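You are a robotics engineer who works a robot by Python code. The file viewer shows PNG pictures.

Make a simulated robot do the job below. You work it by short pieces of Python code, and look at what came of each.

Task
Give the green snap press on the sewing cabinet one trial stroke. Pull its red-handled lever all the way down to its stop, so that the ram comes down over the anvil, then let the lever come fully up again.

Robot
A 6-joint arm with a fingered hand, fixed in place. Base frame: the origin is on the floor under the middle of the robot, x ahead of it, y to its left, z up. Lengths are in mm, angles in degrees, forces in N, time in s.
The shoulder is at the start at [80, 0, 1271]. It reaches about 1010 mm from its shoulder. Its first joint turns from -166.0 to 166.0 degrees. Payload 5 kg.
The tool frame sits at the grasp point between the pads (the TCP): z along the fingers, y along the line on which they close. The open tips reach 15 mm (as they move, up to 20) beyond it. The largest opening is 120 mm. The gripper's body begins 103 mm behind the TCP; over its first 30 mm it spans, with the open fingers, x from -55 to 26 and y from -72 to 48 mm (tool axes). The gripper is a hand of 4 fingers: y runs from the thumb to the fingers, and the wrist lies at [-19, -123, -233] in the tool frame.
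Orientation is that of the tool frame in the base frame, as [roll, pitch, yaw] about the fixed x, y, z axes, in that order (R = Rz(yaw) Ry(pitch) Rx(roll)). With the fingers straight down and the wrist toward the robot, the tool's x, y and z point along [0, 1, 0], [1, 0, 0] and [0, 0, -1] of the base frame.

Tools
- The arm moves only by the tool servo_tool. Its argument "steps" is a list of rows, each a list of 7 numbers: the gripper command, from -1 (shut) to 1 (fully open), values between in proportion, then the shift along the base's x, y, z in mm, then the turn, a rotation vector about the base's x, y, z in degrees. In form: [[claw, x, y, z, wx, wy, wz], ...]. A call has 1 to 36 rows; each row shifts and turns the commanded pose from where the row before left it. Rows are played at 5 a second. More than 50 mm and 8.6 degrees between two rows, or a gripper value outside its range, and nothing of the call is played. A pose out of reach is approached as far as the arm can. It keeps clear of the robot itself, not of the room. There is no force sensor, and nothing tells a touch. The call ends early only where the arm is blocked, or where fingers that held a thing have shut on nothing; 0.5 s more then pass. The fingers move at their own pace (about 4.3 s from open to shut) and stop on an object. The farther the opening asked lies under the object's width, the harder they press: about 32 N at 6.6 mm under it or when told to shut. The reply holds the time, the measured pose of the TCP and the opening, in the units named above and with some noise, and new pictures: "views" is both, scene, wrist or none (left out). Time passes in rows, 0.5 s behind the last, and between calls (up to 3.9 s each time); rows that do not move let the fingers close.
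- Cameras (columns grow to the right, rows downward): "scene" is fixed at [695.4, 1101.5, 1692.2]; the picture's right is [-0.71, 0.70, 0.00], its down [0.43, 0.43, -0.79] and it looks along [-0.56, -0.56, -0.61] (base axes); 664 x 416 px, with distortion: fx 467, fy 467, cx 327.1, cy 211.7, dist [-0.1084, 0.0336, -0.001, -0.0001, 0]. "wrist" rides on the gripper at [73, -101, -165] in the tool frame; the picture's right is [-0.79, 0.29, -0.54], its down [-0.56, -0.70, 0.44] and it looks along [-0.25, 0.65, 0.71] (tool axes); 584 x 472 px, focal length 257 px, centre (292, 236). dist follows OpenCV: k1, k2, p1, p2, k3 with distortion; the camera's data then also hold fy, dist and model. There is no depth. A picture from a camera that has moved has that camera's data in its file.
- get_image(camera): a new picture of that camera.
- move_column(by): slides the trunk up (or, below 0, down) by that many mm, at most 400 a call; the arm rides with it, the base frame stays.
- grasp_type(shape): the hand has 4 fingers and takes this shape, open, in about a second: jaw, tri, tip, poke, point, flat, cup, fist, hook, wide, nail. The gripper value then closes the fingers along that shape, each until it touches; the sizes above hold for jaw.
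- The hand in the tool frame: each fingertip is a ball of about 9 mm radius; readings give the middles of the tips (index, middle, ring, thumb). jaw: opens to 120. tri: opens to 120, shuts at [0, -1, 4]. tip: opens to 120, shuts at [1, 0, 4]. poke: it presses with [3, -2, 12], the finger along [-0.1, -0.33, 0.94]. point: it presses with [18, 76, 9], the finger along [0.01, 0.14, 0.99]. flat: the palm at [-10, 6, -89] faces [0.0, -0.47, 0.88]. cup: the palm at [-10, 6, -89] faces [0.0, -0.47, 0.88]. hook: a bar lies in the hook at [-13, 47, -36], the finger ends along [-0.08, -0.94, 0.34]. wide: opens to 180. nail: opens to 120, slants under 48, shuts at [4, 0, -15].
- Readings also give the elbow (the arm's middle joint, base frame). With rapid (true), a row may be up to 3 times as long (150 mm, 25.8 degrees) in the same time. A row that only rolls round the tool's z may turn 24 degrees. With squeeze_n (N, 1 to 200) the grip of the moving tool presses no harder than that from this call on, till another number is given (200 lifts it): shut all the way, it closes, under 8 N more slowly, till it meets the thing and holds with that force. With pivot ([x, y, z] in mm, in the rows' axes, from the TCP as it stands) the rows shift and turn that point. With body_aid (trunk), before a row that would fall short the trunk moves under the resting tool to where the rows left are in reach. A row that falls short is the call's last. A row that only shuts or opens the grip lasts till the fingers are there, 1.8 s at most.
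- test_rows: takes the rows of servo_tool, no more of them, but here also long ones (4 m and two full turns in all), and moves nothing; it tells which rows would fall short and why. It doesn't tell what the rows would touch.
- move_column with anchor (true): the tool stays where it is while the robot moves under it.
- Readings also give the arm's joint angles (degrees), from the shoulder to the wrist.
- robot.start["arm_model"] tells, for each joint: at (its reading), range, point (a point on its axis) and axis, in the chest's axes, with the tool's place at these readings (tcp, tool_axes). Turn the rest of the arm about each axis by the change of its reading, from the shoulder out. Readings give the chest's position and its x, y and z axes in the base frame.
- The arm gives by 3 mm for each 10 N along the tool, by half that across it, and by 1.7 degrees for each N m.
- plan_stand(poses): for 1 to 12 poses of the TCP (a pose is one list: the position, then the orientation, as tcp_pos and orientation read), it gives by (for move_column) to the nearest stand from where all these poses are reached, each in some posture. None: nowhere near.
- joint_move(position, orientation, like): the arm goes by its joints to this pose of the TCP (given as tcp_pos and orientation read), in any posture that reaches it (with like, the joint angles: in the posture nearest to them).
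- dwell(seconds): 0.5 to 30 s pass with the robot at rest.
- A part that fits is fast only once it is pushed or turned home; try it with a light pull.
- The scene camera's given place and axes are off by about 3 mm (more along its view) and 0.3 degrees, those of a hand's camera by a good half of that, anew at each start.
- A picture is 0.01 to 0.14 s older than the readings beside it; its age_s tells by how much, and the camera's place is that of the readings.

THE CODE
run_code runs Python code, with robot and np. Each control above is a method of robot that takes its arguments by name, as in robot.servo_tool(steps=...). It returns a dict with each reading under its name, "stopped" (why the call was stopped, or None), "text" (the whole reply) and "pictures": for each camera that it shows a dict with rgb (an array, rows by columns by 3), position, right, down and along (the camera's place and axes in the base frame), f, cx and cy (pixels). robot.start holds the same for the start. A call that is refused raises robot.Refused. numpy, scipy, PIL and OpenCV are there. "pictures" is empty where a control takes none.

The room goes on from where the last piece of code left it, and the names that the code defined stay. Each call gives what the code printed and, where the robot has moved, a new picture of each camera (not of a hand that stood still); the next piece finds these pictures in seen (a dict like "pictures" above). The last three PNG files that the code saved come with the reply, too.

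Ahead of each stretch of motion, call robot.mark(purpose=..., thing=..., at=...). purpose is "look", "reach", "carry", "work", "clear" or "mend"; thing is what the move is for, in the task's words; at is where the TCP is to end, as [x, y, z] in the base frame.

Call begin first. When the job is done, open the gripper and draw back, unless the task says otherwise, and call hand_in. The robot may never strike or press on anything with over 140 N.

Request:
begin()

```text
The code runs in /workdir/runs/start0.
clock: 0.0
tcp_pos: [154.5, 698.8, 1354.5]
orientation: [180.0, -0.1, 90.1]
width: 119.6
shape: jaw
fingertips: [[8.2, 67.8, 4.2], [-14.6, 68.4, 4.8], [-36.7, 69.2, 0.4], [0.2, -69.0, 1.4]]
joint angles: [-94.1, 111.6, 0.0, 7.4, -41.5, -115.2, 74.5]
elbow: [51.1, 362.9, 1457.1]
trunk travel left (down, up): [-550.0, 290.0]
chest position: [0.4, 0.5, 1270.3]
chest axes: [[1.0, 0.0, 0.0], [0.0, 1.0, -0.0003], [0.0, 0.0003, 1.0]]
at 0 s; pictures: scene, wrist
```

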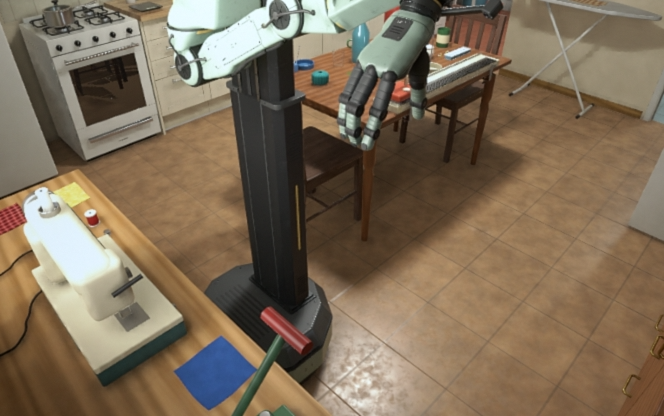

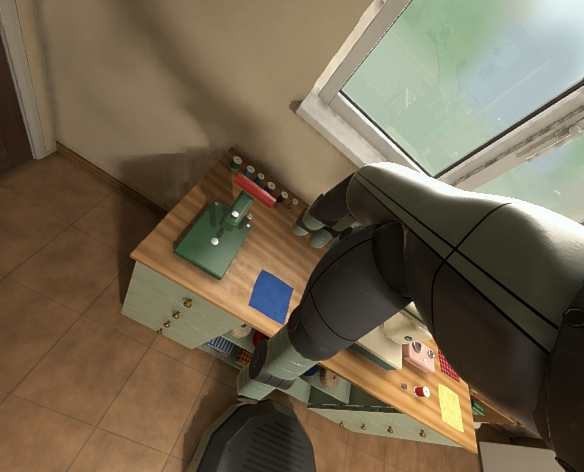

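```python
import numpy as np, cv2
from PIL import Image
s=robot.start
for k,v in s.items():
    if k!='pictures': print(k, v)
for c,p in s['pictures'].items():
    print(c,{k:v for k,v in p.items() if k!='rgb'})
def crop(p,box,scale,name):
    im=Image.fromarray(p['rgb']).crop(box)
    im=im.resize((int(im.width*scale),int(im.height*scale)),Image.BICUBIC)
    im.save(name)
crop(s['pictures']['wrist'],(160,140,320,300),6,'a.png')
crop(s['pictures']['scene'],(200,286,360,416),6,'b.png')
```

```text
stopped None
text clock: 0.0
tcp_pos: [154.5, 698.8, 1354.5]
orientation: [180.0, -0.1, 90.1]
width: 119.6
shape: jaw
fingertips: [[8.2, 67.8, 4.2], [-14.6, 68.4, 4.8], [-36.7, 69.2, 0.4], [0.2, -69.0, 1.4]]
joint angles: [-94.1, 111.6, 0.0, 7.4, -41.5, -115.2, 74.5]
elbow: [51.1, 362.9, 1457.1]
trunk travel left (down, up): [-550.0, 290.0]
chest position: [0.4, 0.5, 1270.3]
chest axes: [[1.0, 0.0, 0.0], [0.0, 1.0, -0.0003], [0.0, 0.0003, 1.0]]
clock 0.0
tcp_pos [154.5, 698.8, 1354.5]
orientation [180.0, -0.1, 90.1]
width 119.6
shape jaw
fingertips [[8.2, 67.8, 4.2], [-14.6, 68.4, 4.8], [-36.7, 69.2, 0.4], [0.2, -69.0, 1.4]]
joint angles [-94.1, 111.6, 0.0, 7.4, -41.5, -115.2, 74.5]
elbow [51.1, 362.9, 1457.1]
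trunk travel left (down, up) [-550.0, 290.0]
chest position [0.4, 0.5, 1270.3]
chest axes [[1.0, 0.0, 0.0], [0.0, 1.0, -0.0003], [0.0, 0.0003, 1.0]]
arm_model {'at': [-94.14, 111.6, 0.0, 7.4, -41.55, -115.17, 74.53], 'range': [[-164.0, 164.0], [-66.0, 124.0], [0.0, 0.0], [2.0, 147.0], [-164.0, 164.0], [-115.0, 115.0], [-172.0, 172.0]], 'point': [[80.0, -0.4, 105.1], [80.0, -0.3, 0.1], [71.8, 112.9, 45.1], [53.6, 362.9, 186.0], [45.4, 476.5, 204.9], [30.8, 678.1, 317.1], [72.9, 678.1, 261.2]], 'axis': [[0.0, 0.0003, -1.0], [0.9974, 0.0722, 0.0001], [0.0, 0.0, 0.0], [0.9974, 0.0722, 0.0001], [-0.0632, 0.8722, 0.4851], [0.7697, -0.2668, 0.58], [0.6019, 0.0002, -0.7986]], 'slides': [False, False, False, False, False, False, False], 'tcp': [153.8, 697.6, 84.1], 'tool_axes': [[0.0, 1.0, 0.0003], [1.0, 0.0, 0.0001], [0.0001, 0.0003, -1.0]]}
scene {'position': array([ 695.4, 1101.5, 1692.2]), 'right': array([-0.7119,  0.7023,  0.    ]), 'down': array([ 0.4278,  0.4336, -0.793 ]), 'along': array([-0.557 , -0.5645, -0.6092]), 'f': 467.0, 'cx': 327.1, 'cy': 211.7, 'fy': 467.0, 'dist': array([-1.084e-01,  3.360e-02, -1.000e-03, -1.000e-04,  0.000e+00]), 'model': 'radial', 'age_s': 0.017}
wrist {'position': array([  51.6,  771.3, 1519.6]), 'right': array([ 0.2882, -0.7894,  0.5419]), 'down': array([-0.7021, -0.5591, -0.441 ]), 'along': array([ 0.6512, -0.2534, -0.7154]), 'f': 257.3, 'cx': 292.0, 'cy': 236.0, 'age_s': 0.034}
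at 0 s; pictures: a.png, b.png
```

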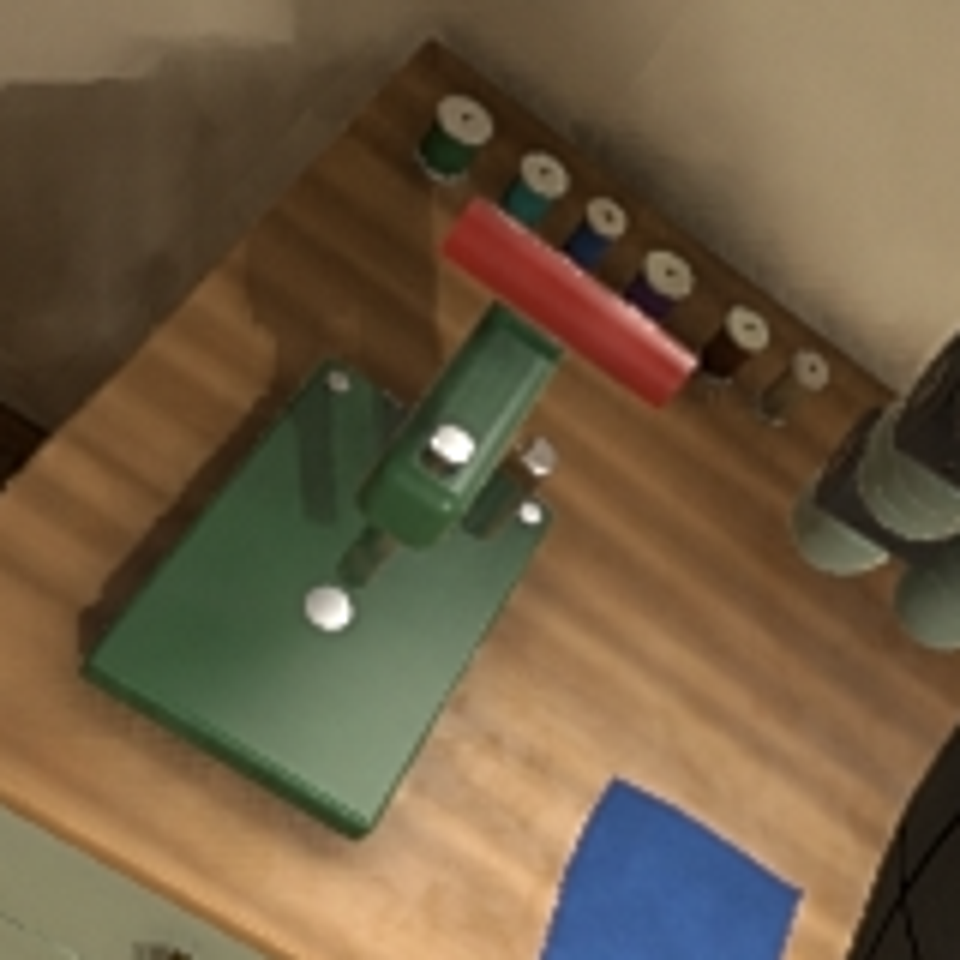

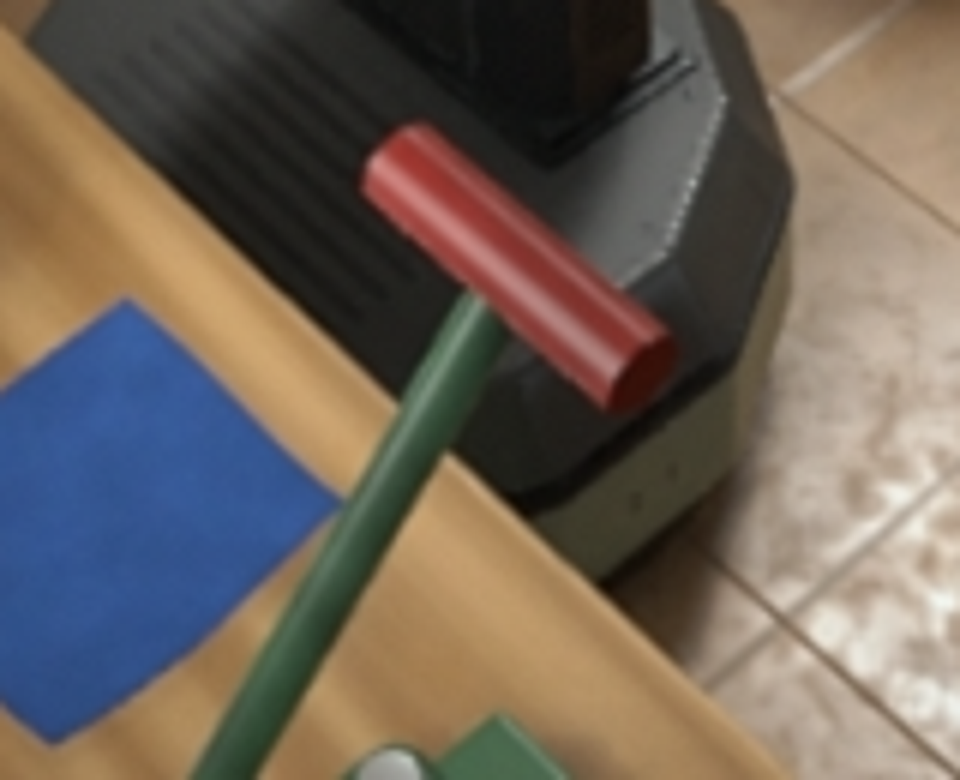

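```python
from scipy.spatial.transform import Rotation as Rot
np.set_printoptions(precision=1,suppress=True)
def ray(p,uv):
    u,v=uv
    if 'dist' in p:
        K=np.array([[p['f'],0,p['cx']],[0,p['fy'],p['cy']],[0,0,1]])
        x,y=cv2.undistortPoints(np.array([[[u,v]]],float),K,np.array(p['dist']))[0,0]
    else:
        x,y=(u-p['cx'])/p['f'],(v-p['cy'])/p['f']
    d=p['right']*x+p['down']*y+p['along']
    return np.array(p['position']),d/np.linalg.norm(d)
def proj(p,X):
    X=np.atleast_2d(X)-p['position']
    c=np.stack([X@p['right'],X@p['down'],X@p['along']],1)
    if 'dist' in p:
        K=np.array([[p['f'],0,p['cx']],[0,p['fy'],p['cy']],[0,0,1]])
        return cv2.projectPoints(c,np.zeros(3),np.zeros(3),K,np.array(p['dist']))[0][:,0]
    return c[:,:2]/c[:,2:]*p['f']+[p['cx'],p['cy']]
def tri(*rs):
    A=np.zeros((3,3));b=np.zeros(3)
    for o,d in rs:
        M=np.eye(3)-np.outer(d,d);A+=M;b+=M@o
    X=np.linalg.solve(A,b)
    return X,[round(float(np.linalg.norm(np.cross(X-o,d))),1) for o,d in rs]
def onz(r,z):
    o,d=r;return o+d*(z-o[2])/d[2]
S0=s['pictures']['scene'];W0=s['pictures']['wrist']
sc=lambda u,v:ray(S0,(u/6+200-.5,v/6+286-.5))
wr=lambda u,v:ray(W0,(u/6+160-.5,v/6+140-.5))
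print('h+y',tri(sc(645,372),wr(460,225)))
print('h-y',tri(sc(397,160),wr(678,385)))
print('cloth',tri(sc(53,745),wr(803,890)))
print('cloth',tri(sc(128,297),ray(W0,(283,324))))
print('cloth',tri(sc(345,503),ray(W0,(248.5,304))))
print('base corner',tri(sc(503,715),wr(362,822)))
print('ram top',tri(sc(388,778),wr(452,443)))
```

```text
h+y (array([ 435.2,  796. , 1144.3]), [1.2, 1.2])
h-y (array([ 435.8,  705.6, 1144. ]), [0.4, 0.4])
cloth (array([515.6, 481.7, 751.3]), [59.9, 59.9])
cloth (array([386.5, 423.3, 779.9]), [0.4, 0.4])
cloth (array([383.8, 559.1, 781.6]), [1.8, 1.8])
base corner (array([404.2, 678.8, 802. ]), [0.6, 0.6])
ram top (array([495.7, 752. , 974. ]), [0.5, 0.5])
at 0 s; pictures: none, as the robot has not moved
```

```python
def ony(r,y):
    o,d=r;return o+d*(y-o[1])/d[1]
for uv in [(480,310),(350,545),(228,775)]:
    print('lever',ony(sc(*uv),751))
for n,uv in dict(anvil=(329,608),ramlow=(352,572),ramtop=(452,443),headfront_top=(408,492),headfront_low=(390,535),back=(530,330)).items():
    print(n,ony(wr(*uv),751))
for uv in [(85,665),(362,822),(550,515),(330,360),(338,381),(530,513)]:
    print('base',onz(wr(*uv),802))
crop(W0,(205,165,285,255),12,'a.png')
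crop(S0,(220,376,310,416),12,'b.png')
Image.fromarray(W0['rgb']).resize((1168,944),Image.BICUBIC).save('c.png')
```

```text
lever [ 447.1  751.  1135.6]
lever [ 493.7  751.  1084. ]
lever [ 539.7  751.  1029.6]
anvil [488.2 751.  816.6]
ramlow [528.3 751.  795. ]
ramtop [509.7 751.  957. ]
headfront_top [574.6 751.  820.8]
headfront_low [449.7 751.  954.9]
back [575.2 751.  979.6]
base [399.5 828.2 802. ]
base [403.9 679.4 802. ]
base [633.1 675.1 802. ]
base [635.5 827.3 802. ]
base [626.1 816.8 802. ]
base [625.8 685.9 802. ]
at 0 s; pictures: a.png, b.png, c.png
```

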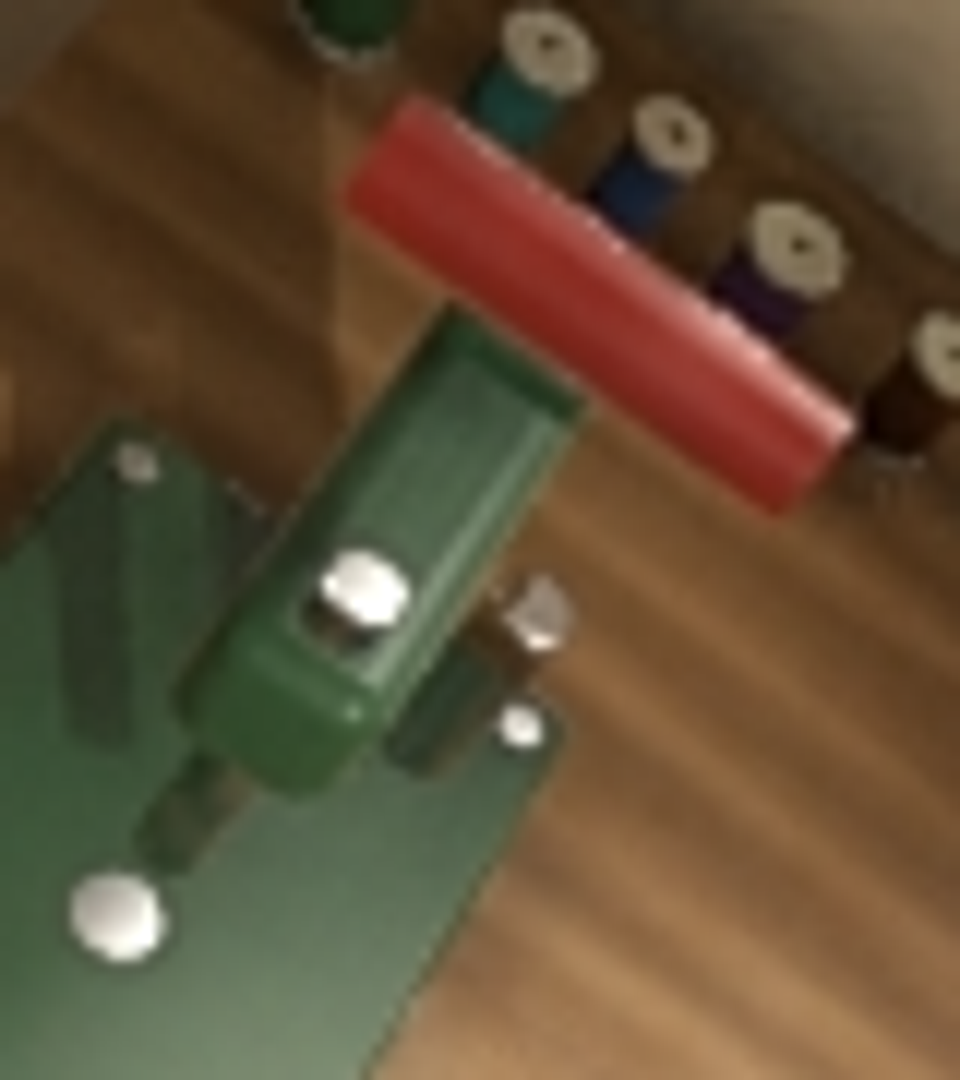

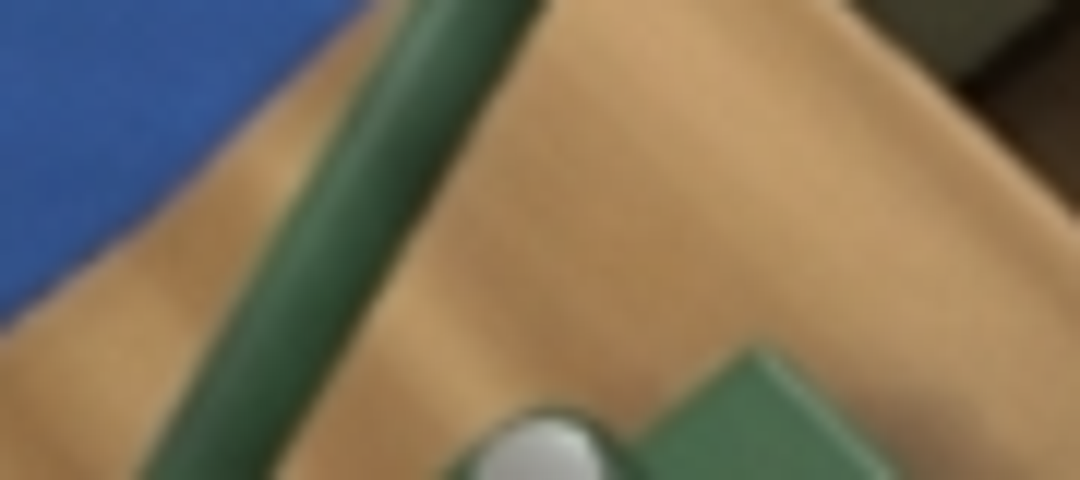

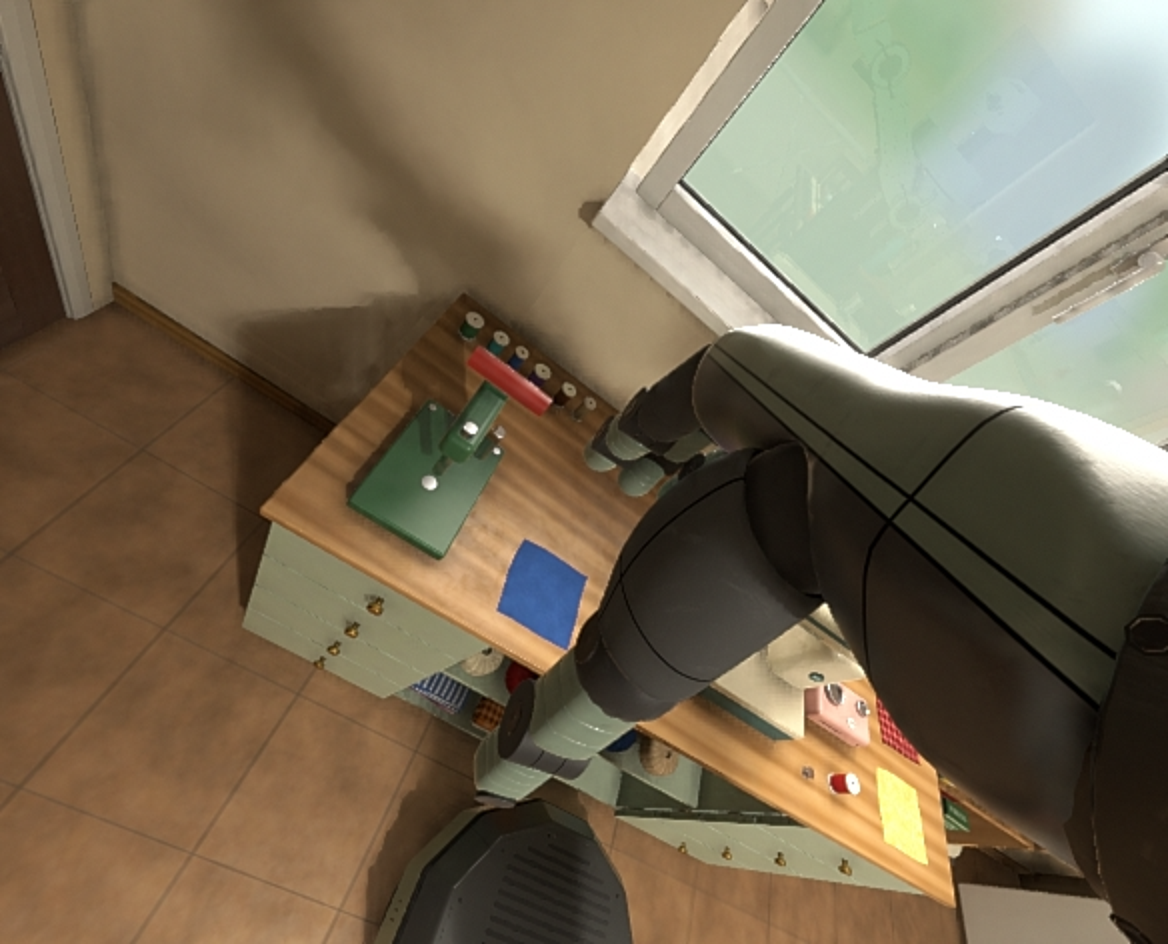

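```python
from scipy.optimize import least_squares
am=s['arm_model']
def fk(q,chest=np.array([0.4,0.5,1270.3])):
    R=np.eye(3);t=np.zeros(3);pts=[]
    for i in range(7):
        a=np.array(am['axis'][i]);p=np.array(am['point'][i])
        pts.append(R@p+t+chest)
        if np.linalg.norm(a)<.5: continue
        Ri=Rot.from_rotvec(a/np.linalg.norm(a)*np.radians(q[i]-am['at'][i])).as_matrix()
        t=t+R@(p-Ri@p);R=R@Ri
    return R@np.array(am['tcp'])+t+chest,R@np.array(am['tool_axes']).T,np.array(pts)
idx=[0,1,3,4,5,6]
lo=np.array([am['range'][i][0] for i in idx]);hi=np.array([am['range'][i][1] for i in idx])
def ik(P,R,q0,dz=0):
    ch=np.array([0.4,0.5,1270.3+dz])
    def f(x):
        q=np.zeros(7);q[idx]=x
        p,r,_=fk(q,ch)
        return np.r_[p-P,300*Rot.from_matrix(r@R.T).as_rotvec()]
    r=least_squares(f,np.clip(np.array(q0)[idx],lo+.01,hi-.01),bounds=(lo,hi))
    q=np.zeros(7);q[idx]=r.x
    return q,np.linalg.norm(r.fun)
Y=np.array([0,1.,0])
def Rg(a,phi):
    a=np.radians(a);phi=np.radians(phi)
    y=np.array([np.sin(a),0,np.cos(a)]);z=np.array([np.cos(a),0,-np.sin(a)])
    return np.stack([Y*np.cos(phi)-z*np.sin(phi),y,z*np.cos(phi)+Y*np.sin(phi)],1)
def RofO(o): return Rot.from_euler('xyz',o,degrees=True).as_matrix()
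P0=np.array(s['tcp_pos']);R0=RofO(s['orientation'])
camT=dict(position=R0.T@(W0['position']-P0),right=R0.T@W0['right'],down=R0.T@W0['down'],along=R0.T@W0['along'])
def camat(P,R):
    return dict(position=P+R@camT['position'],right=R@camT['right'],down=R@camT['down'],along=R@camT['along'],f=W0['f'],cx=W0['cx'],cy=W0['cy'])
H=np.array([435.5,751,1144.]);PV=np.array([575,751,985.]);L=np.linalg.norm(H-PV)
for phi in (25,35,45):
  for dl in (20,30):
    for dz in (0,-120):
        print('phi',phi,'dl',dl,'dz',dz)
        q=np.array(s['joint angles'])
        R1=Rg(49+dl,phi);rv=Rot.from_matrix(R1@R0.T).as_rotvec()
        Ps=P0+[0,0,dz];worst=0
        for t in np.linspace(0,1,8)[1:]:
            q,e=ik(Ps+(H-70*R1[:,2]-Ps)*t,Rot.from_rotvec(rv*t).as_matrix()@R0,q,dz);worst=max(worst,e)
        print('  pre',q,round(worst,1))
        for th in (49,30,10,-10,-20):
            P=PV+L*np.array([-np.cos(np.radians(th)),0,np.sin(np.radians(th))]);R=Rg(th+dl,phi)
            q,e=ik(P,R,q,dz)
            print('  ',th,q,round(e,1),proj(camat(P,R),[495,751,812])[0])
```

```text
phi 25 dl 20 dz 0
  pre [-77.9  97.7   0.    2.  -53.2 -76.8  87.8] 94.6
   49 [-76.4  92.    0.    2.  -54.9 -69.3  92.4] 72.9 [246.  421.2]
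   30 [-84.1  80.4   0.    2.  -82.7 -72.6 111.6] 79.2 [236.3 448.6]
   10 [ -86.5   67.1    0.     2.  -107.7  -77.9  127.4] 49.1 [229.4 467.1]
   -10 [ -84.1   52.     0.    11.9 -127.8  -79.5  131.4] 4.8 [230.3 462.7]
   -20 [ -81.4   47.9    0.    11.9 -137.8  -80.7  133.9] 38.3 [235.2 447.5]
phi 25 dl 20 dz -120
  pre [-77.3 107.6   0.    2.  -50.  -79.9  79.4] 73.1
   49 [-75.9 102.    0.    2.  -50.9 -73.6  83.5] 60.0 [246.  421.2]
   30 [-83.9  91.2   0.    2.  -77.4 -75.1  99.3] 84.5 [236.3 448.6]
   10 [ -87.1   77.     0.     2.  -104.1  -79.   116.7] 76.2 [229.4 467.1]
   -10 [ -84.6   64.5    0.     2.  -127.2  -83.5  128.6] 36.9 [230.3 462.7]
   -20 [ -81.7   59.7    0.     2.  -137.8  -85.4  132.2] 9.3 [235.2 447.5]
phi 25 dl 30 dz 0
  pre [-73.9 100.4   0.    2.  -40.7 -77.3  82.3] 82.3
   49 [-73.6  94.6   0.    2.  -42.3 -70.4  86.7] 64.8 [259.3 382.8]
   30 [-82.5  84.2   0.    2.  -70.  -71.5 105.2] 81.4 [250.4 408. ]
   10 [-86.7  70.6   0.    2.  -96.9 -75.3 123.8] 60.6 [243.4 427. ]
   -10 [ -85.3   59.     0.     2.  -119.1  -79.4  135. ] 9.6 [242.2 429. ]
   -20 [ -83.1   49.9    0.    11.9 -128.4  -78.1  133.7] 20.6 [244.9 420. ]
phi 25 dl 30 dz -120
  pre [-73.5 109.8   0.    2.  -38.6 -81.3  76.2] 57.0
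   49 [-73.2 104.1   0.    2.  -39.5 -75.5  79.9] 48.2 [259.3 382.8]
   30 [-82.1  94.9   0.    2.  -65.1 -75.3  93.9] 80.6 [250.4 408. ]
   10 [-87.1  80.9   0.    2.  -92.5 -77.4 112. ] 82.1 [243.4 427. ]
   -10 [ -86.    67.5    0.     2.  -117.   -80.9  126.5] 49.9 [242.2 429. ]
   -20 [ -83.6   62.     0.     2.  -128.1  -82.7  131.4] 24.4 [244.9 420. ]
phi 35 dl 20 dz 0
  pre [-77.1  96.8   0.    2.  -53.1 -71.8  93.4] 132.2
   49 [-75.8  91.    0.    2.  -55.9 -63.1  99.1] 101.0 [280.2 434.5]
   30 [-83.5  78.2   0.    2.  -88.3 -67.5 122.2] 104.4 [270.1 462.4]
   10 [ -85.1   64.8    0.     2.  -115.2  -74.   138.6] 69.6 [260.7 480.2]
   -10 [ -81.8   54.8    0.     2.  -136.3  -79.4  145.3] 10.8 [256.1 473.4]
   -20 [ -78.9   46.6    0.    11.9 -145.6  -77.2  143.1] 21.0 [257.  456.4]
phi 35 dl 20 dz -120
  pre [-76.1 107.4   0.    2.  -47.9 -75.5  83.5] 111.2
   49 [-75.1 101.5   0.    2.  -49.8 -67.9  88.4] 89.0 [280.2 434.5]
   30 [-83.4  90.    0.    2.  -80.1 -69.7 107.4] 112.7 [270.1 462.4]
   10 [ -86.    74.9    0.     2.  -110.   -74.6  127.2] 100.6 [260.7 480.2]
   -10 [ -82.5   62.7    0.     2.  -134.4  -79.9  138.8] 57.5 [256.1 473.4]
   -20 [ -79.4   58.2    0.     2.  -145.3  -82.2  141.6] 28.8 [257.  456.4]
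phi 35 dl 30 dz 0
  pre [-72.9  99.8   0.    2.  -39.2 -72.5  86.8] 120.1
   49 [-72.9  93.8   0.    2.  -41.9 -64.3  92.1] 93.4 [291.  394.3]
   30 [-82.2  82.4   0.    2.  -74.3 -65.9 114.8] 107.9 [282.2 420. ]
   10 [ -85.6   68.1    0.     2.  -104.2  -71.   135.3] 82.2 [273.5 438.8]
   -10 [ -83.3   56.9    0.     2.  -127.1  -76.1  145.3] 27.3 [267.8 439.2]
   -20 [ -80.7   48.3    0.    11.9 -136.4  -74.5  143.6] 3.8 [267.3 428.6]
phi 35 dl 30 dz -120
  pre [-72.2 109.7   0.    2.  -35.9 -77.1  79.9] 95.1
   49 [-72.4 103.7   0.    2.  -37.7 -70.1  84.4] 77.4 [291.  394.3]
   30 [-81.7  93.9   0.    2.  -66.5 -69.8 100.9] 109.5 [282.2 420. ]
   10 [-86.3  78.9   0.    2.  -97.7 -72.7 122.2] 107.8 [273.5 438.8]
   -10 [ -84.3   65.4    0.     2.  -124.1  -77.2  137.2] 71.1 [267.8 439.2]
   -20 [ -81.4   60.3    0.     2.  -135.6  -79.3  141.4] 43.9 [267.3 428.6]
phi 45 dl 20 dz 0
  pre [-76.4  95.    0.    2.  -54.9 -65.9 101. ] 167.9
   49 [-75.3  89.1   0.    2.  -59.6 -56.  108.4] 127.1 [316.2 447.9]
   30 [-82.4  74.9   0.    2.  -97.9 -62.3 137. ] 125.1 [305.5 476.7]
   10 [ -82.7   62.     0.     2.  -125.5  -70.6  152.3] 84.6 [293.2 494.2]
   -10 [ -78.8   53.2    0.     2.  -145.9  -76.7  156.2] 23.9 [282.5 484.6]
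   -20 [ -75.7   45.5    0.    11.9 -155.   -74.3  153.5] 7.9 [279.3 465.4]
phi 45 dl 20 dz -120
  pre [-74.9 106.7   0.    2.  -46.3 -70.2  88. ] 148.4
   49 [-74.3 100.6   0.    2.  -49.7 -61.3  94.2] 117.1 [316.2 447.9]
   30 [-82.8  87.7   0.    2.  -85.8 -63.8 118.6] 138.4 [305.5 476.7]
   10 [ -84.    72.     0.     2.  -119.2  -70.4  141. ] 120.5 [293.2 494.2]
   -10 [ -79.6   60.8    0.     2.  -143.9  -76.8  150.8] 73.4 [282.5 484.6]
   -20 [ -76.2   57.     0.     2.  -154.6  -79.4  152.5] 43.8 [279.3 465.4]
phi 45 dl 30 dz 0
  pre [-72.   98.5   0.    2.  -38.6 -66.6  92. ] 156.5
   49 [-72.4  92.4   0.    2.  -43.  -57.2  99. ] 120.5 [324.5 405.1]
   30 [-81.7  79.4   0.    2.  -82.5 -60.  128.5] 130.9 [315.5 431.8]
   10 [ -83.8   64.9    0.     2.  -114.8  -67.2  149.9] 98.3 [304.7 450.6]
   -10 [ -80.5   54.9    0.     2.  -137.2  -73.4  157.3] 39.8 [294.3 449.2]
   -20 [ -77.7   51.3    0.     2.  -147.1  -75.7  158. ] 6.1 [290.2 437.1]
phi 45 dl 30 dz -120
  pre [-70.9 109.    0.    2.  -33.5 -72.2  83.7] 132.6
   49 [-71.6 102.9   0.    2.  -36.6 -63.8  89.3] 105.8 [324.5 405.1]
   30 [-81.3  92.1   0.    2.  -70.2 -63.6 110.2] 136.6 [315.5 431.8]
   10 [ -85.    75.9    0.     2.  -106.4  -68.   135.9] 129.3 [304.7 450.6]
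   -10 [ -81.6   63.     0.     2.  -133.9  -73.9  150.2] 87.2 [294.3 449.2]
   -20 [ -78.4   58.5    0.     2.  -145.3  -76.3  153.3] 58.6 [290.2 437.1]
at 0 s; pictures: none, as the robot has not moved
```

```python
for phi in (20,30,40):
  for dl in (25,):
    for dz in (0,-130):
        print('phi',phi,'dl',dl,'dz',dz)
        q=np.array(s['joint angles']);q[3]=50;q[1]=80
        R1=Rg(49+dl,phi);rv=Rot.from_matrix(R1@R0.T).as_rotvec()
        Ps=P0+[0,0,dz];worst=0
        for t in np.linspace(0,1,6):
            q[3]=max(q[3],30)
            q,e=ik(Ps+(H-70*R1[:,2]-Ps)*t,Rot.from_rotvec(rv*t).as_matrix()@R0,q,dz)
            print('  way',round(t,1),q,round(e,1))
        for th in (49,30,10,-10,-20):
            P=PV+L*np.array([-np.cos(np.radians(th)),0,np.sin(np.radians(th))]);R=Rg(th+dl,phi)
            q,e=ik(P,R,q,dz)
            print('  ',th,q,round(e,1),proj(camat(P,R),[495,751,812])[0],'elbow',fk(q,np.array([0,0,1270+dz]))[2][3])
```

```text
phi 20 dl 25 dz 0
  way 0.0 [ -94.1  111.6    0.     7.4  -41.5 -115.    74.5] 0.1
  way 0.2 [ -90.6  101.4    0.    24.1  -45.2 -115.    67.6] 18.5
  way 0.4 [ -87.2   86.     0.    51.9  -49.2 -115.    57.4] 9.9
  way 0.6 [ -83.5   78.4    0.    62.5  -48.4 -111.1   55.3] 0.0
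  way 0.8 [ -79.6   72.7    0.    67.4  -46.4 -104.1   55.9] 0.0
  way 1.0 [-75.7  67.8   0.   69.9 -44.2 -95.8  57.7] 0.0
   49 [-74.7  65.2   0.   62.9 -43.3 -88.5  63.7] 0.0 [236.8 394.8] elbow [ 182.   371.8 1134.8]
   30 [-82.2  52.6   0.   68.1 -63.7 -78.3  70.1] 0.0 [227.5 420.9] elbow [ 126.8  343.3 1053.6]
   10 [-86.3  44.7   0.   57.6 -89.4 -70.1  89.6] 0.0 [221.6 440. ] elbow [ 100.   312.9 1008. ]
   -10 [ -85.6   54.1    0.    11.9 -119.8  -80.3  126.3] 6.9 [223.7 440.1] elbow [ 107.1  351.  1062.7]
   -20 [ -83.2   49.6    0.    11.9 -129.8  -81.3  129.6] 39.4 [229.2 429. ] elbow [ 119.4  332.7 1036.1]
phi 20 dl 25 dz -130
  way 0.0 [ -94.1  111.6    0.     7.4  -41.5 -115.    74.5] 0.1
  way 0.2 [ -90.6  104.5    0.    21.7  -45.2 -115.    67.4] 11.5
  way 0.4 [ -87.2   94.     0.    43.2  -48.7 -115.    58.2] 5.3
  way 0.6 [ -83.5   89.2    0.    52.   -48.4 -111.2   55.1] 0.0
  way 0.8 [ -79.6   86.2    0.    56.   -46.8 -105.5   54.4] 0.0
  way 1.0 [-75.7  83.6   0.   58.3 -44.6 -98.9  54.7] 0.0
   49 [-74.7  79.5   0.   55.  -43.3 -93.   59.4] 0.0 [236.8 394.8] elbow [ 187.7  392.5 1104. ]
   30 [-82.2  63.5   0.   68.8 -62.1 -83.7  59.6] 0.0 [227.5 420.9] elbow [131.5 377.8 993.4]
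   10 [-86.3  50.4   0.   68.7 -83.4 -71.2  71.7] 0.0 [221.6 440. ] elbow [101.6 337.5 910.7]
   -10 [ -85.7   44.4    0.    53.3 -111.5  -67.2   96.5] 0.0 [223.7 440.1] elbow [103.6 311.5 876.6]
   -20 [ -83.6   47.3    0.    35.  -127.1  -73.4  112.8] 0.0 [229.2 429. ] elbow [116.4 323.  892.5]
phi 30 dl 25 dz 0
  way 0.0 [ -94.1  111.6    0.     7.4  -41.5 -115.    74.5] 0.1
  way 0.2 [ -90.5   99.8    0.    27.7  -45.4 -115.    67.1] 25.3
  way 0.4 [ -87.    81.7    0.    61.3  -49.  -115.    56.1] 11.5
  way 0.6 [ -82.9   73.6    0.    73.   -46.4 -110.6   55. ] 0.0
  way 0.8 [ -78.5   66.6    0.    79.5  -42.8 -102.5   56.6] 0.0
  way 1.0 [-74.   60.3   0.   83.2 -39.  -92.7  59.3] 0.0
   49 [-73.3  58.9   0.   73.8 -38.8 -84.   65.7] 0.0 [269.2 407.5] elbow [ 185.5  352.7 1092.9]
   30 [-80.7  46.6   0.   77.5 -59.2 -71.3  71.7] 0.0 [259.9 433.9] elbow [ 131.8  317.9 1018.7]
   10 [-84.6  38.3   0.   67.6 -87.4 -60.6  91.5] 0.0 [252.  452.4] elbow [106.6 281.2 974.7]
   -10 [ -83.6   41.3    0.    36.3 -122.7  -67.   124.3] 0.0 [249.3 450.5] elbow [113.  295.5 989.8]
   -20 [ -81.1   48.1    0.    11.9 -136.9  -77.6  138.5] 20.4 [251.2 437.9] elbow [ 130.6  324.8 1027.4]
phi 30 dl 25 dz -130
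  way 0.0 [ -94.1  111.6    0.     7.4  -41.5 -115.    74.5] 0.1
  way 0.2 [ -90.5  103.2    0.    24.6  -45.2 -115.    67.2] 18.6
  way 0.4 [ -87.    89.7    0.    52.7  -48.7 -115.    56.6] 10.6
  way 0.6 [ -82.9   83.8    0.    64.4  -46.9 -111.7   53.8] 0.0
  way 0.8 [ -78.5   79.5    0.    70.6  -43.5 -105.3   53.8] 0.0
  way 1.0 [-74.   75.6   0.   74.6 -39.4 -97.9  55. ] 0.0
   49 [-73.3  72.6   0.   68.2 -38.5 -90.4  60.6] 0.0 [269.2 407.5] elbow [ 194.6  383.  1055.7]
   30 [-80.7  57.7   0.   79.1 -56.3 -78.1  60.5] 0.0 [259.9 433.9] elbow [138.6 359.9 955.7]
   10 [-84.6  44.7   0.   78.2 -78.2 -62.7  72.3] 0.0 [252.  452.4] elbow [109.5 312.3 878.2]
   -10 [ -83.6   38.     0.    64.5 -110.3  -55.7   98.9] 0.0 [249.3 450.5] elbow [111.2 279.  843.1]
   -20 [ -81.4   38.7    0.    51.  -128.8  -59.7  115.3] 0.0 [251.2 437.9] elbow [122.7 281.3 846.7]
phi 40 dl 25 dz 0
  way 0.0 [ -94.1  111.6    0.     7.4  -41.5 -115.    74.5] 0.1
  way 0.2 [ -90.4   97.4    0.    32.7  -45.7 -115.    66. ] 31.3
  way 0.4 [ -86.8   78.1    0.    69.4  -48.2 -115.    55.5] 10.2
  way 0.6 [ -82.1   69.2    0.    81.8  -43.9 -109.4   55.8] 0.0
  way 0.8 [-77.2  61.    0.   89.3 -38.7 -99.7  58.6] 0.0
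  way 1.0 [-71.9  53.4   0.   93.2 -33.5 -87.5  62.5] 0.0
   49 [-71.9  53.2   0.   81.8 -34.3 -77.8  69. ] 0.0 [303.  419.7] elbow [ 188.5  331.4 1057. ]
   30 [-78.9  41.4   0.   84.1 -54.8 -63.1  74.6] 0.0 [293.4 446.8] elbow [137.6 292.1 990.2]
   10 [-82.2  33.3   0.   74.2 -86.2 -50.5  96. ] 0.0 [283.2 465. ] elbow [114.4 253.  951. ]
   -10 [ -80.9   34.4    0.    47.8 -127.5  -55.8  130.4] 0.0 [275.4 461. ] elbow [121.5 258.4 956.2]
   -20 [ -78.4   46.7    0.    11.9 -145.6  -74.3  148.7] 5.6 [273.6 446.7] elbow [ 144.9  316.  1019.3]
phi 40 dl 25 dz -130
  way 0.0 [ -94.1  111.6    0.     7.4  -41.5 -115.    74.5] 0.1
  way 0.2 [ -90.4  101.5    0.    28.3  -45.3 -115.    66.6] 25.2
  way 0.4 [ -86.8   85.6    0.    61.9  -48.3 -115.    55.4] 12.2
  way 0.6 [ -82.1   79.1    0.    74.5  -44.6 -111.2   53.9] 0.0
  way 0.8 [ -77.2   73.6    0.    82.   -39.4 -103.9   55.2] 0.0
  way 1.0 [-71.9  68.6   0.   86.9 -33.6 -94.9  57.6] 0.0
   49 [-71.9  66.7   0.   78.1 -33.5 -86.   63.5] 0.0 [303.  419.7] elbow [ 201.   369.5 1014.6]
   30 [-78.9  52.5   0.   86.8 -50.2 -71.6  62.6] 0.0 [293.4 446.8] elbow [147.  339.8 923.2]
   10 [-82.2  39.9   0.   85.1 -72.6 -53.7  74. ] 0.0 [283.2 465. ] elbow [119.2 287.9 852.7]
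   -10 [ -80.9   33.2    0.    71.9 -110.5  -44.4  104.3] 0.0 [275.4 461. ] elbow [120.5 251.9 820.8]
   -20 [ -78.4   33.4    0.    60.1 -132.8  -48.1  122.9] 0.0 [273.6 446.7] elbow [131.3 251.1 821.7]
at 0 s; pictures: none, as the robot has not moved
```

```python
PHI=30;DL=25
def arcP(th,PV=PV,L=L): return PV+L*np.array([-np.cos(np.radians(th)),0,np.sin(np.radians(th))])
poses=[list(arcP(th))+list(Rot.from_matrix(Rg(th+DL,PHI)).as_euler('xyz',degrees=True)) for th in (49,30,10,-10,-22)]
print(robot.plan_stand(poses=[[float(x) for x in p] for p in poses])['text'])
robot.mark(purpose="reach",thing="red-handled lever of the snap press",at=[436,748,1141])
r=robot.move_column(by=-110)
print(r['text'])
W1=robot.get_image(camera='wrist')['pictures']['wrist']
c=proj(W1,[520,751,950])[0].astype(int)
print(c)
crop(W1,(c[0]-60,c[1]-70,c[0]+60,c[1]+60),8,'a.png')
```

```text
by: -200.0
clock: 1.9
tcp_pos: [152.7, 699.3, 1247.0]
orientation: [180.0, -0.1, 90.1]
width: 119.6
shape: jaw
fingertips: [[8.2, 67.8, 4.2], [-14.6, 68.4, 4.8], [-36.7, 69.2, 0.4], [-0.2, -69.9, 2.2]]
joint angles: [-94.2, 111.6, 0.0, 7.5, -41.6, -115.2, 74.5]
elbow: [57.5, 362.8, 1348.2]
trunk travel left (down, up): [-440.0, 400.0]
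chest position: [-0.5, -0.6, 1161.5]
chest axes: [[1.0, 0.0, 0.0001], [0.0, 1.0, 0.0003], [-0.0001, -0.0003, 1.0]]
[251 190]
at 2 s; pictures: scene, wrist, a.png
```

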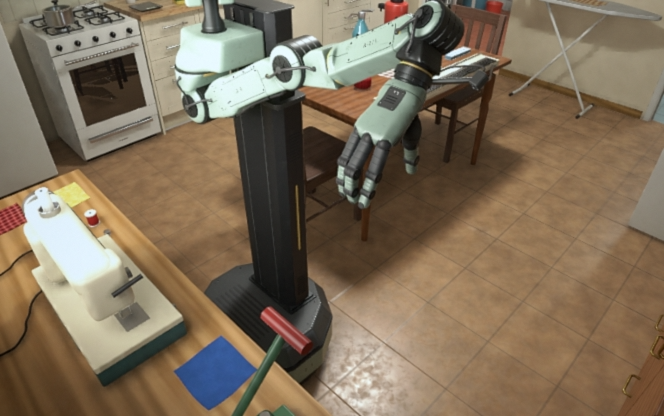

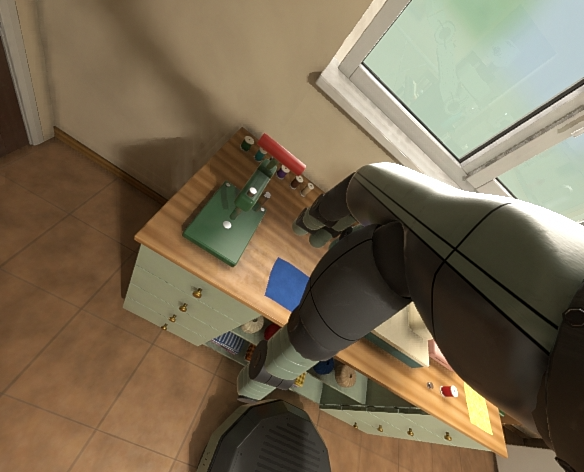

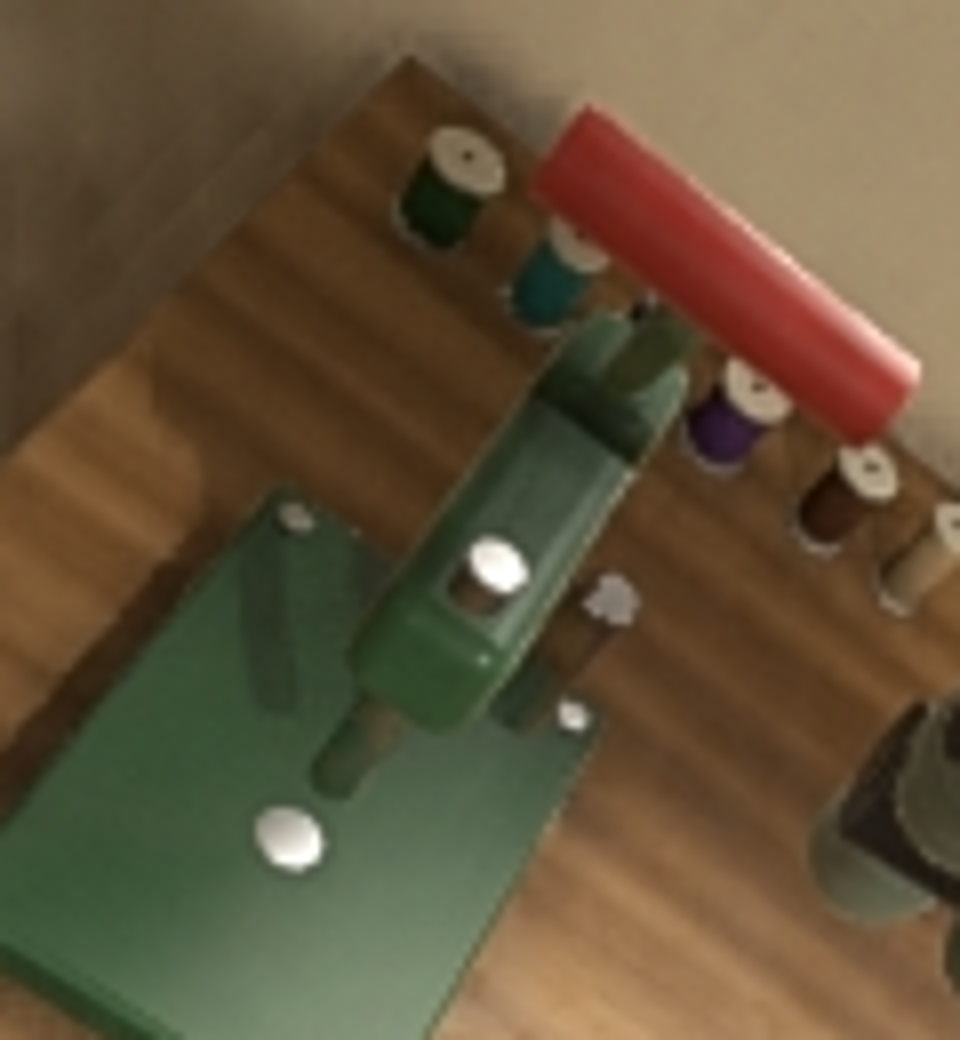

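```python
w1=lambda u,v:ray(W1,(u/8+191-.5,v/8+120-.5))
a=ony(sc(480,310),751);b=ony(sc(228,775),751)
lev=(H,(b-H)/np.linalg.norm(b-H))
print('lever angle',np.degrees(np.arctan2(-lev[1][2],lev[1][0])))
print('root',tri(lev,w1(630,372)))
print('h+y',tri(sc(645,372),wr(460,225),w1(562,147)))
print('h-y',tri(sc(397,160),wr(678,385),w1(893,407)))
print('ram top',tri(sc(388,778),wr(452,443),w1(498,565)))
print('anvil',tri(wr(329,608),w1(290,838)))
print('col front/head top',tri(wr(526,345),w1(585,432)))
print('post',tri(wr(539,457),w1(612,600)))
def smooth(t): return t*t*(3-2*t)
def rows_from(poses,P,R):
    out=[]
    for g,p,r in poses:
        out.append([float(g)]+[float(x) for x in p-P]+[float(x) for x in Rot.from_matrix(r@R.T).as_rotvec(degrees=True)])
        P,R=p,r
    return out
Pc=np.array(r['tcp_pos']);Rc=RofO(r['orientation'])
R1=Rg(48+DL,PHI)
Pm=np.array([335,700,1222.])
N=12;poses=[];q=np.array(r['joint angles'])
for i in range(1,N+1):
    t=smooth(i/N)
    P=Pc+(Pm-Pc)*t
    R=Rg(90+(48+DL-90)*min(1,t*1.3),PHI*smooth(max(0,(i-2)/(N-2))))
    poses.append((1-0.6*i/N,P,R))
    q[3]=max(q[3],25);q,e=ik(P,R,q,-109);print(i,q,round(e,1))
rowsA=rows_from(poses,Pc,Rc)
print(np.array(rowsA))
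print(robot.test_rows(steps=rowsA)['text'])
```

```text
lever angle 47.65903722437166
root (array([ 542.5,  751.5, 1026.8]), [0.5, 0.5])
h+y (array([ 435.6,  795.8, 1145.3]), [1.9, 1.0, 1.5])
h-y (array([ 436.2,  705.9, 1145.5]), [0.9, 1.4, 1.7])
ram top (array([496. , 751.7, 975.1]), [1.3, 0.8, 1.7])
anvil (array([482.6, 751.2, 825.6]), [0.1, 0.1])
col front/head top (array([569.4, 749.7, 975.7]), [1.2, 1.2])
post (array([527. , 714.9, 963.7]), [0.1, 0.1])
1 [ -94.1  111.5    0.     7.6  -42.  -115.    74.3] 0.9
2 [ -93.7  112.4    0.     5.1  -42.7 -113.3   74.6] 0.0
3 [ -93.   113.4    0.     2.   -43.8 -110.7   75.4] 3.6
4 [ -92.1  104.8    0.    19.7  -48.3 -115.    68. ] 14.2
5 [ -91.1   96.7    0.    36.1  -52.5 -115.    61.5] 19.7
6 [ -90.1   87.3    0.    55.8  -56.  -115.    54.3] 9.5
7 [ -88.7   82.6    0.    65.6  -56.3 -113.4   51.8] 0.0
8 [ -87.2   78.6    0.    72.5  -55.5 -109.8   51. ] 0.0
9 [ -85.3   75.9    0.    77.5  -52.9 -107.3   51.4] 0.0
10 [ -83.5   74.     0.    81.   -50.  -105.6   52.1] 0.0
11 [ -82.3   72.7    0.    83.1  -48.  -104.4   52.8] 0.0
12 [ -81.9   72.3    0.    83.9  -47.3 -103.9   53. ] 0.0
[[ 0.9  3.6  0.  -0.5 -0.1 -0.4 -0.1]
 [ 0.9  9.9  0.  -1.4  0.  -1.2  0. ]
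 [ 0.8 15.   0.1 -2.1  0.8 -1.8  0. ]
 [ 0.8 18.8  0.1 -2.6  2.3 -2.3  0.2]
 [ 0.8 21.3  0.1 -2.9  3.3 -2.6  0.4]
 [ 0.7 22.6  0.1 -3.1  4.  -2.7  0.7]
 [ 0.6 22.6  0.1 -3.1  4.3 -2.7  1. ]
 [ 0.6 21.3  0.1 -2.9  4.3 -2.6  1.2]
 [ 0.6 18.8  0.1 -2.6  3.9 -0.6  1.2]
 [ 0.5 15.   0.1 -2.1  3.2 -0.   1. ]
 [ 0.5  9.9  0.  -1.4  2.2  0.   0.7]
 [ 0.4  3.6  0.  -0.5  0.8 -0.   0.2]]
would fall short: row 3, 4, 5, 6, 7, 8, 9, 10, 11 (row 3: joint 3 at its end (1 is at the shoulder); short by 8.0 mm and 1.0 degrees; another posture of the arm reaches the last pose; with body_aid the robot looks for a place from which the rows are in reach)
fingertips at the last pose, as now bent (base frame): [[401.0, 708.0, 1240.0], [405.0, 689.0, 1229.0], [407.0, 667.0, 1223.0], [270.0, 700.0, 1198.0]]
at 2 s; pictures: scene, wrist
```

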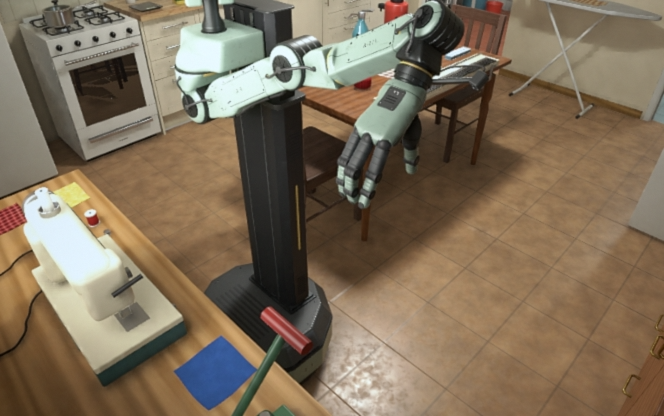

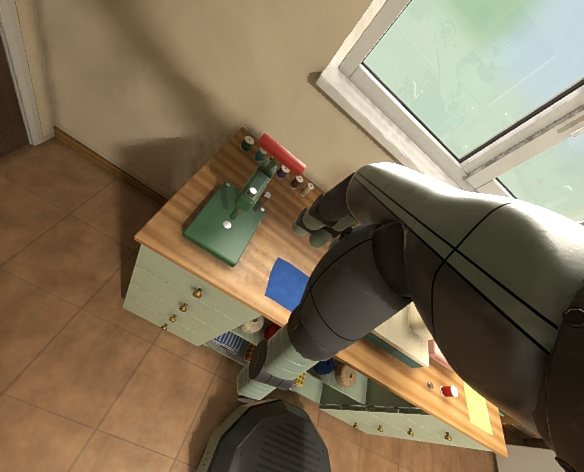

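```python
Pm=np.array([325,700,1218.])
qa=np.array(r['joint angles']);qb,e=ik(Pm,R1,q,-109);print(qb,e)
tips=np.array(r['fingertips'])
for t in np.linspace(0,1,9):
    p,R,pts=fk(qa+(qb-qa)*t,np.array([0,0,1161.5]))
    T=p+tips@R.T
    print(round(t,2),p,'tips max x',T[:,0].max().round(),'min z',T[:,2].min().round(),'elbow',pts[3])
cm=camat(Pm,R1);print(cm['position'],proj(cm,[H,PV,[495,751,812]]))
```

```text
[ -82.9   71.7    0.    84.6  -48.2 -104.2   53.2] 6.120822991947006e-13
0.0 [ 153.2  697.7 1246.2] tips max x 222.0 min z 1241.0 elbow [  53.2  362.9 1347.5]
0.12 [ 173.   720.6 1243.1] tips max x 243.0 min z 1238.0 elbow [  61.5  378.2 1315.1]
0.25 [ 194.2  737.4 1239.8] tips max x 265.0 min z 1235.0 elbow [  70.6  390.5 1281.5]
0.38 [ 216.4  747.8 1236.5] tips max x 287.0 min z 1229.0 elbow [  80.3  399.5 1247.1]
0.5 [ 239.   751.6 1233.1] tips max x 310.0 min z 1223.0 elbow [  90.3  405.3 1212. ]
0.62 [ 261.6  748.7 1229.5] tips max x 333.0 min z 1217.0 elbow [ 100.5  407.8 1176.5]
0.75 [ 283.7  739.  1225.9] tips max x 356.0 min z 1210.0 elbow [ 110.5  406.9 1140.8]
0.88 [ 304.9  722.6 1222.1] tips max x 377.0 min z 1203.0 elbow [ 120.3  402.7 1105.4]
1.0 [ 324.6  699.5 1218.2] tips max x 396.0 min z 1196.0 elbow [ 129.4  395.2 1070.4]
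[ 174.3  680.7 1359.5] [[265.7 263.5]
 [280.3 284.8]
 [259.3 366. ]]
at 2 s; pictures: none, as the robot has not moved
```

```python
robot.mark(purpose="reach",thing="red-handled lever of the snap press",at=[437,748,1140])
r=robot.joint_move(position=[float(x) for x in Pm],orientation=[float(x) for x in Rot.from_matrix(R1).as_euler('xyz',degrees=True)],like=[float(x) for x in qb])
print(r['text'])
def avgpic(cam,n=4):
    ps=[robot.get_image(camera=cam)['pictures'][cam] for _ in range(n)]
    p=dict(ps[-1]);p['rgb']=np.mean([x['rgb'] for x in ps],0).round().astype(np.uint8)
    for k in ('position','right','down','along'): p[k]=np.mean([x[k] for x in ps],0)
    return p
W2=avgpic('wrist',3)
crop(W2,(205,230,335,390),7,'a.png')
```

```text
Traceback (most recent call last):
  File "code9", line 3, in <module>
    r=robot.joint_move(position=[float(x) for x in Pm],orientation=[float(x) for x in Rot.from_matrix(R1).as_euler('xyz',degrees=True)],like=[float(x) for x in qb])
Refused: it found no way there; nothing moved
at 2 s; pictures: scene, wrist
```

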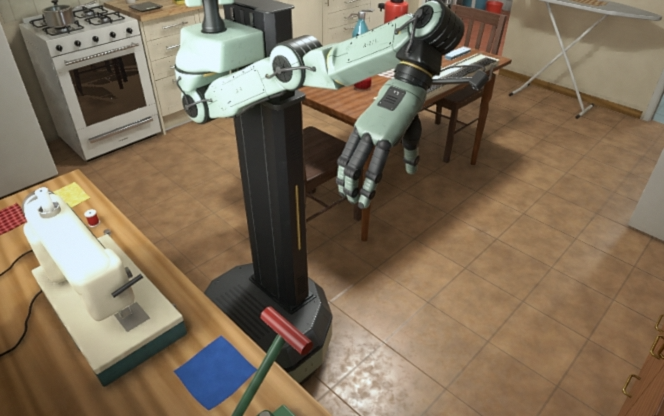

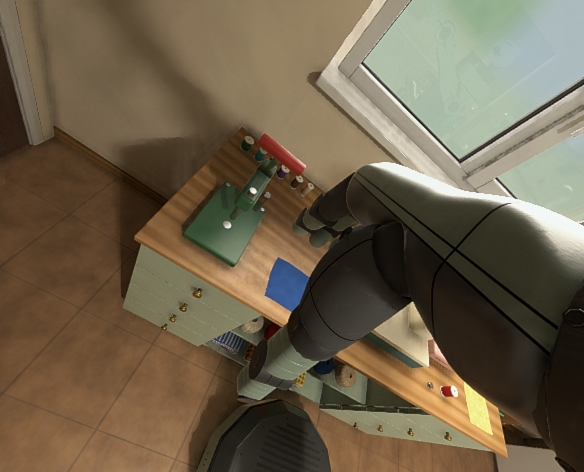

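```python
def avgpic(cam,n=4):
    ps=[robot.get_image(camera=cam)['pictures'][cam] for _ in range(n)]
    p=dict(ps[-1]);p['rgb']=np.mean([x['rgb'] for x in ps],0).round().astype(np.uint8)
    for k in ('position','right','down','along'): p[k]=np.mean([x[k] for x in ps],0)
    return p
ch=np.array([-0.5,-0.6,1161.5])
def jointrows(Pm,R1,N=12,g1=0.4,ease=smooth):
    qb,e=ik(Pm,R1,[-82,72,0,84,-47,-104,53],-109)
    pa,Ra,_=fk(qa,ch);pb,Rb,_=fk(qb,ch)
    poses=[]
    for i in range(1,N+1):
        t=ease(i/N)
        p,R,_=fk(qa+(qb-qa)*t,ch)
        poses.append((1+(g1-1)*i/N,p+(Pc-pa)*(1-t)+(Pm-pb)*t,R))
    return poses
for Pm_ in ([325,700,1218.],[335,725,1218.]):
  for ease in (smooth,lambda t:np.sin(t*np.pi/2)):
    poses=jointrows(np.array(Pm_),R1,ease=ease)
    rowsA=rows_from(poses,Pc,Rc)
    print(np.array(rowsA)[:4])
    print(robot.test_rows(steps=rowsA)['text'])
```

```text
[[ 0.9  3.   4.  -0.5  0.6 -0.2  0.1]
 [ 0.9  8.6 10.3 -1.4  1.8 -0.4  0.5]
 [ 0.8 13.5 13.3 -2.2  2.7 -0.7  0.7]
 [ 0.8 17.7 12.9 -2.8  3.3 -1.1  0.7]]
every row is in reach
fingertips at the last pose, as now bent (base frame): [[391.0, 707.0, 1236.0], [395.0, 689.0, 1225.0], [397.0, 667.0, 1219.0], [260.0, 700.0, 1194.0]]
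[[ 0.9 20.9 23.7 -3.4  4.3 -1.   1. ]
 [ 0.9 21.9 16.7 -3.5  4.1 -1.3  0.9]
 [ 0.8 22.1  9.7 -3.4  3.9 -1.6  0.7]
 [ 0.8 21.3  3.2 -3.3  3.6 -1.8  0.5]]
every row is in reach
fingertips at the last pose, as now bent (base frame): [[391.0, 707.0, 1236.0], [395.0, 689.0, 1225.0], [397.0, 667.0, 1219.0], [260.0, 700.0, 1194.0]]
[[ 0.9  3.2  4.  -0.7  0.6 -0.2  0.1]
 [ 0.9  9.  10.5 -2.   1.8 -0.4  0.4]
 [ 0.8 14.2 14.  -3.   2.7 -0.7  0.6]
 [ 0.8 18.5 14.1 -3.6  3.3 -1.1  0.7]]
every row is in reach
fingertips at the last pose, as now bent (base frame): [[401.0, 732.0, 1236.0], [405.0, 714.0, 1225.0], [407.0, 692.0, 1219.0], [270.0, 725.0, 1194.0]]
[[ 0.9 21.9 24.4 -4.8  4.2 -1.   0.9]
 [ 0.9 23.  18.2 -4.5  4.1 -1.3  0.9]
 [ 0.8 23.1 11.9 -4.   3.9 -1.6  0.7]
 [ 0.8 22.4  6.  -3.6  3.6 -1.8  0.5]]
every row is in reach
fingertips at the last pose, as now bent (base frame): [[401.0, 733.0, 1236.0], [405.0, 714.0, 1225.0], [407.0, 692.0, 1219.0], [270.0, 725.0, 1194.0]]
at 2 s; pictures: scene, wrist
```

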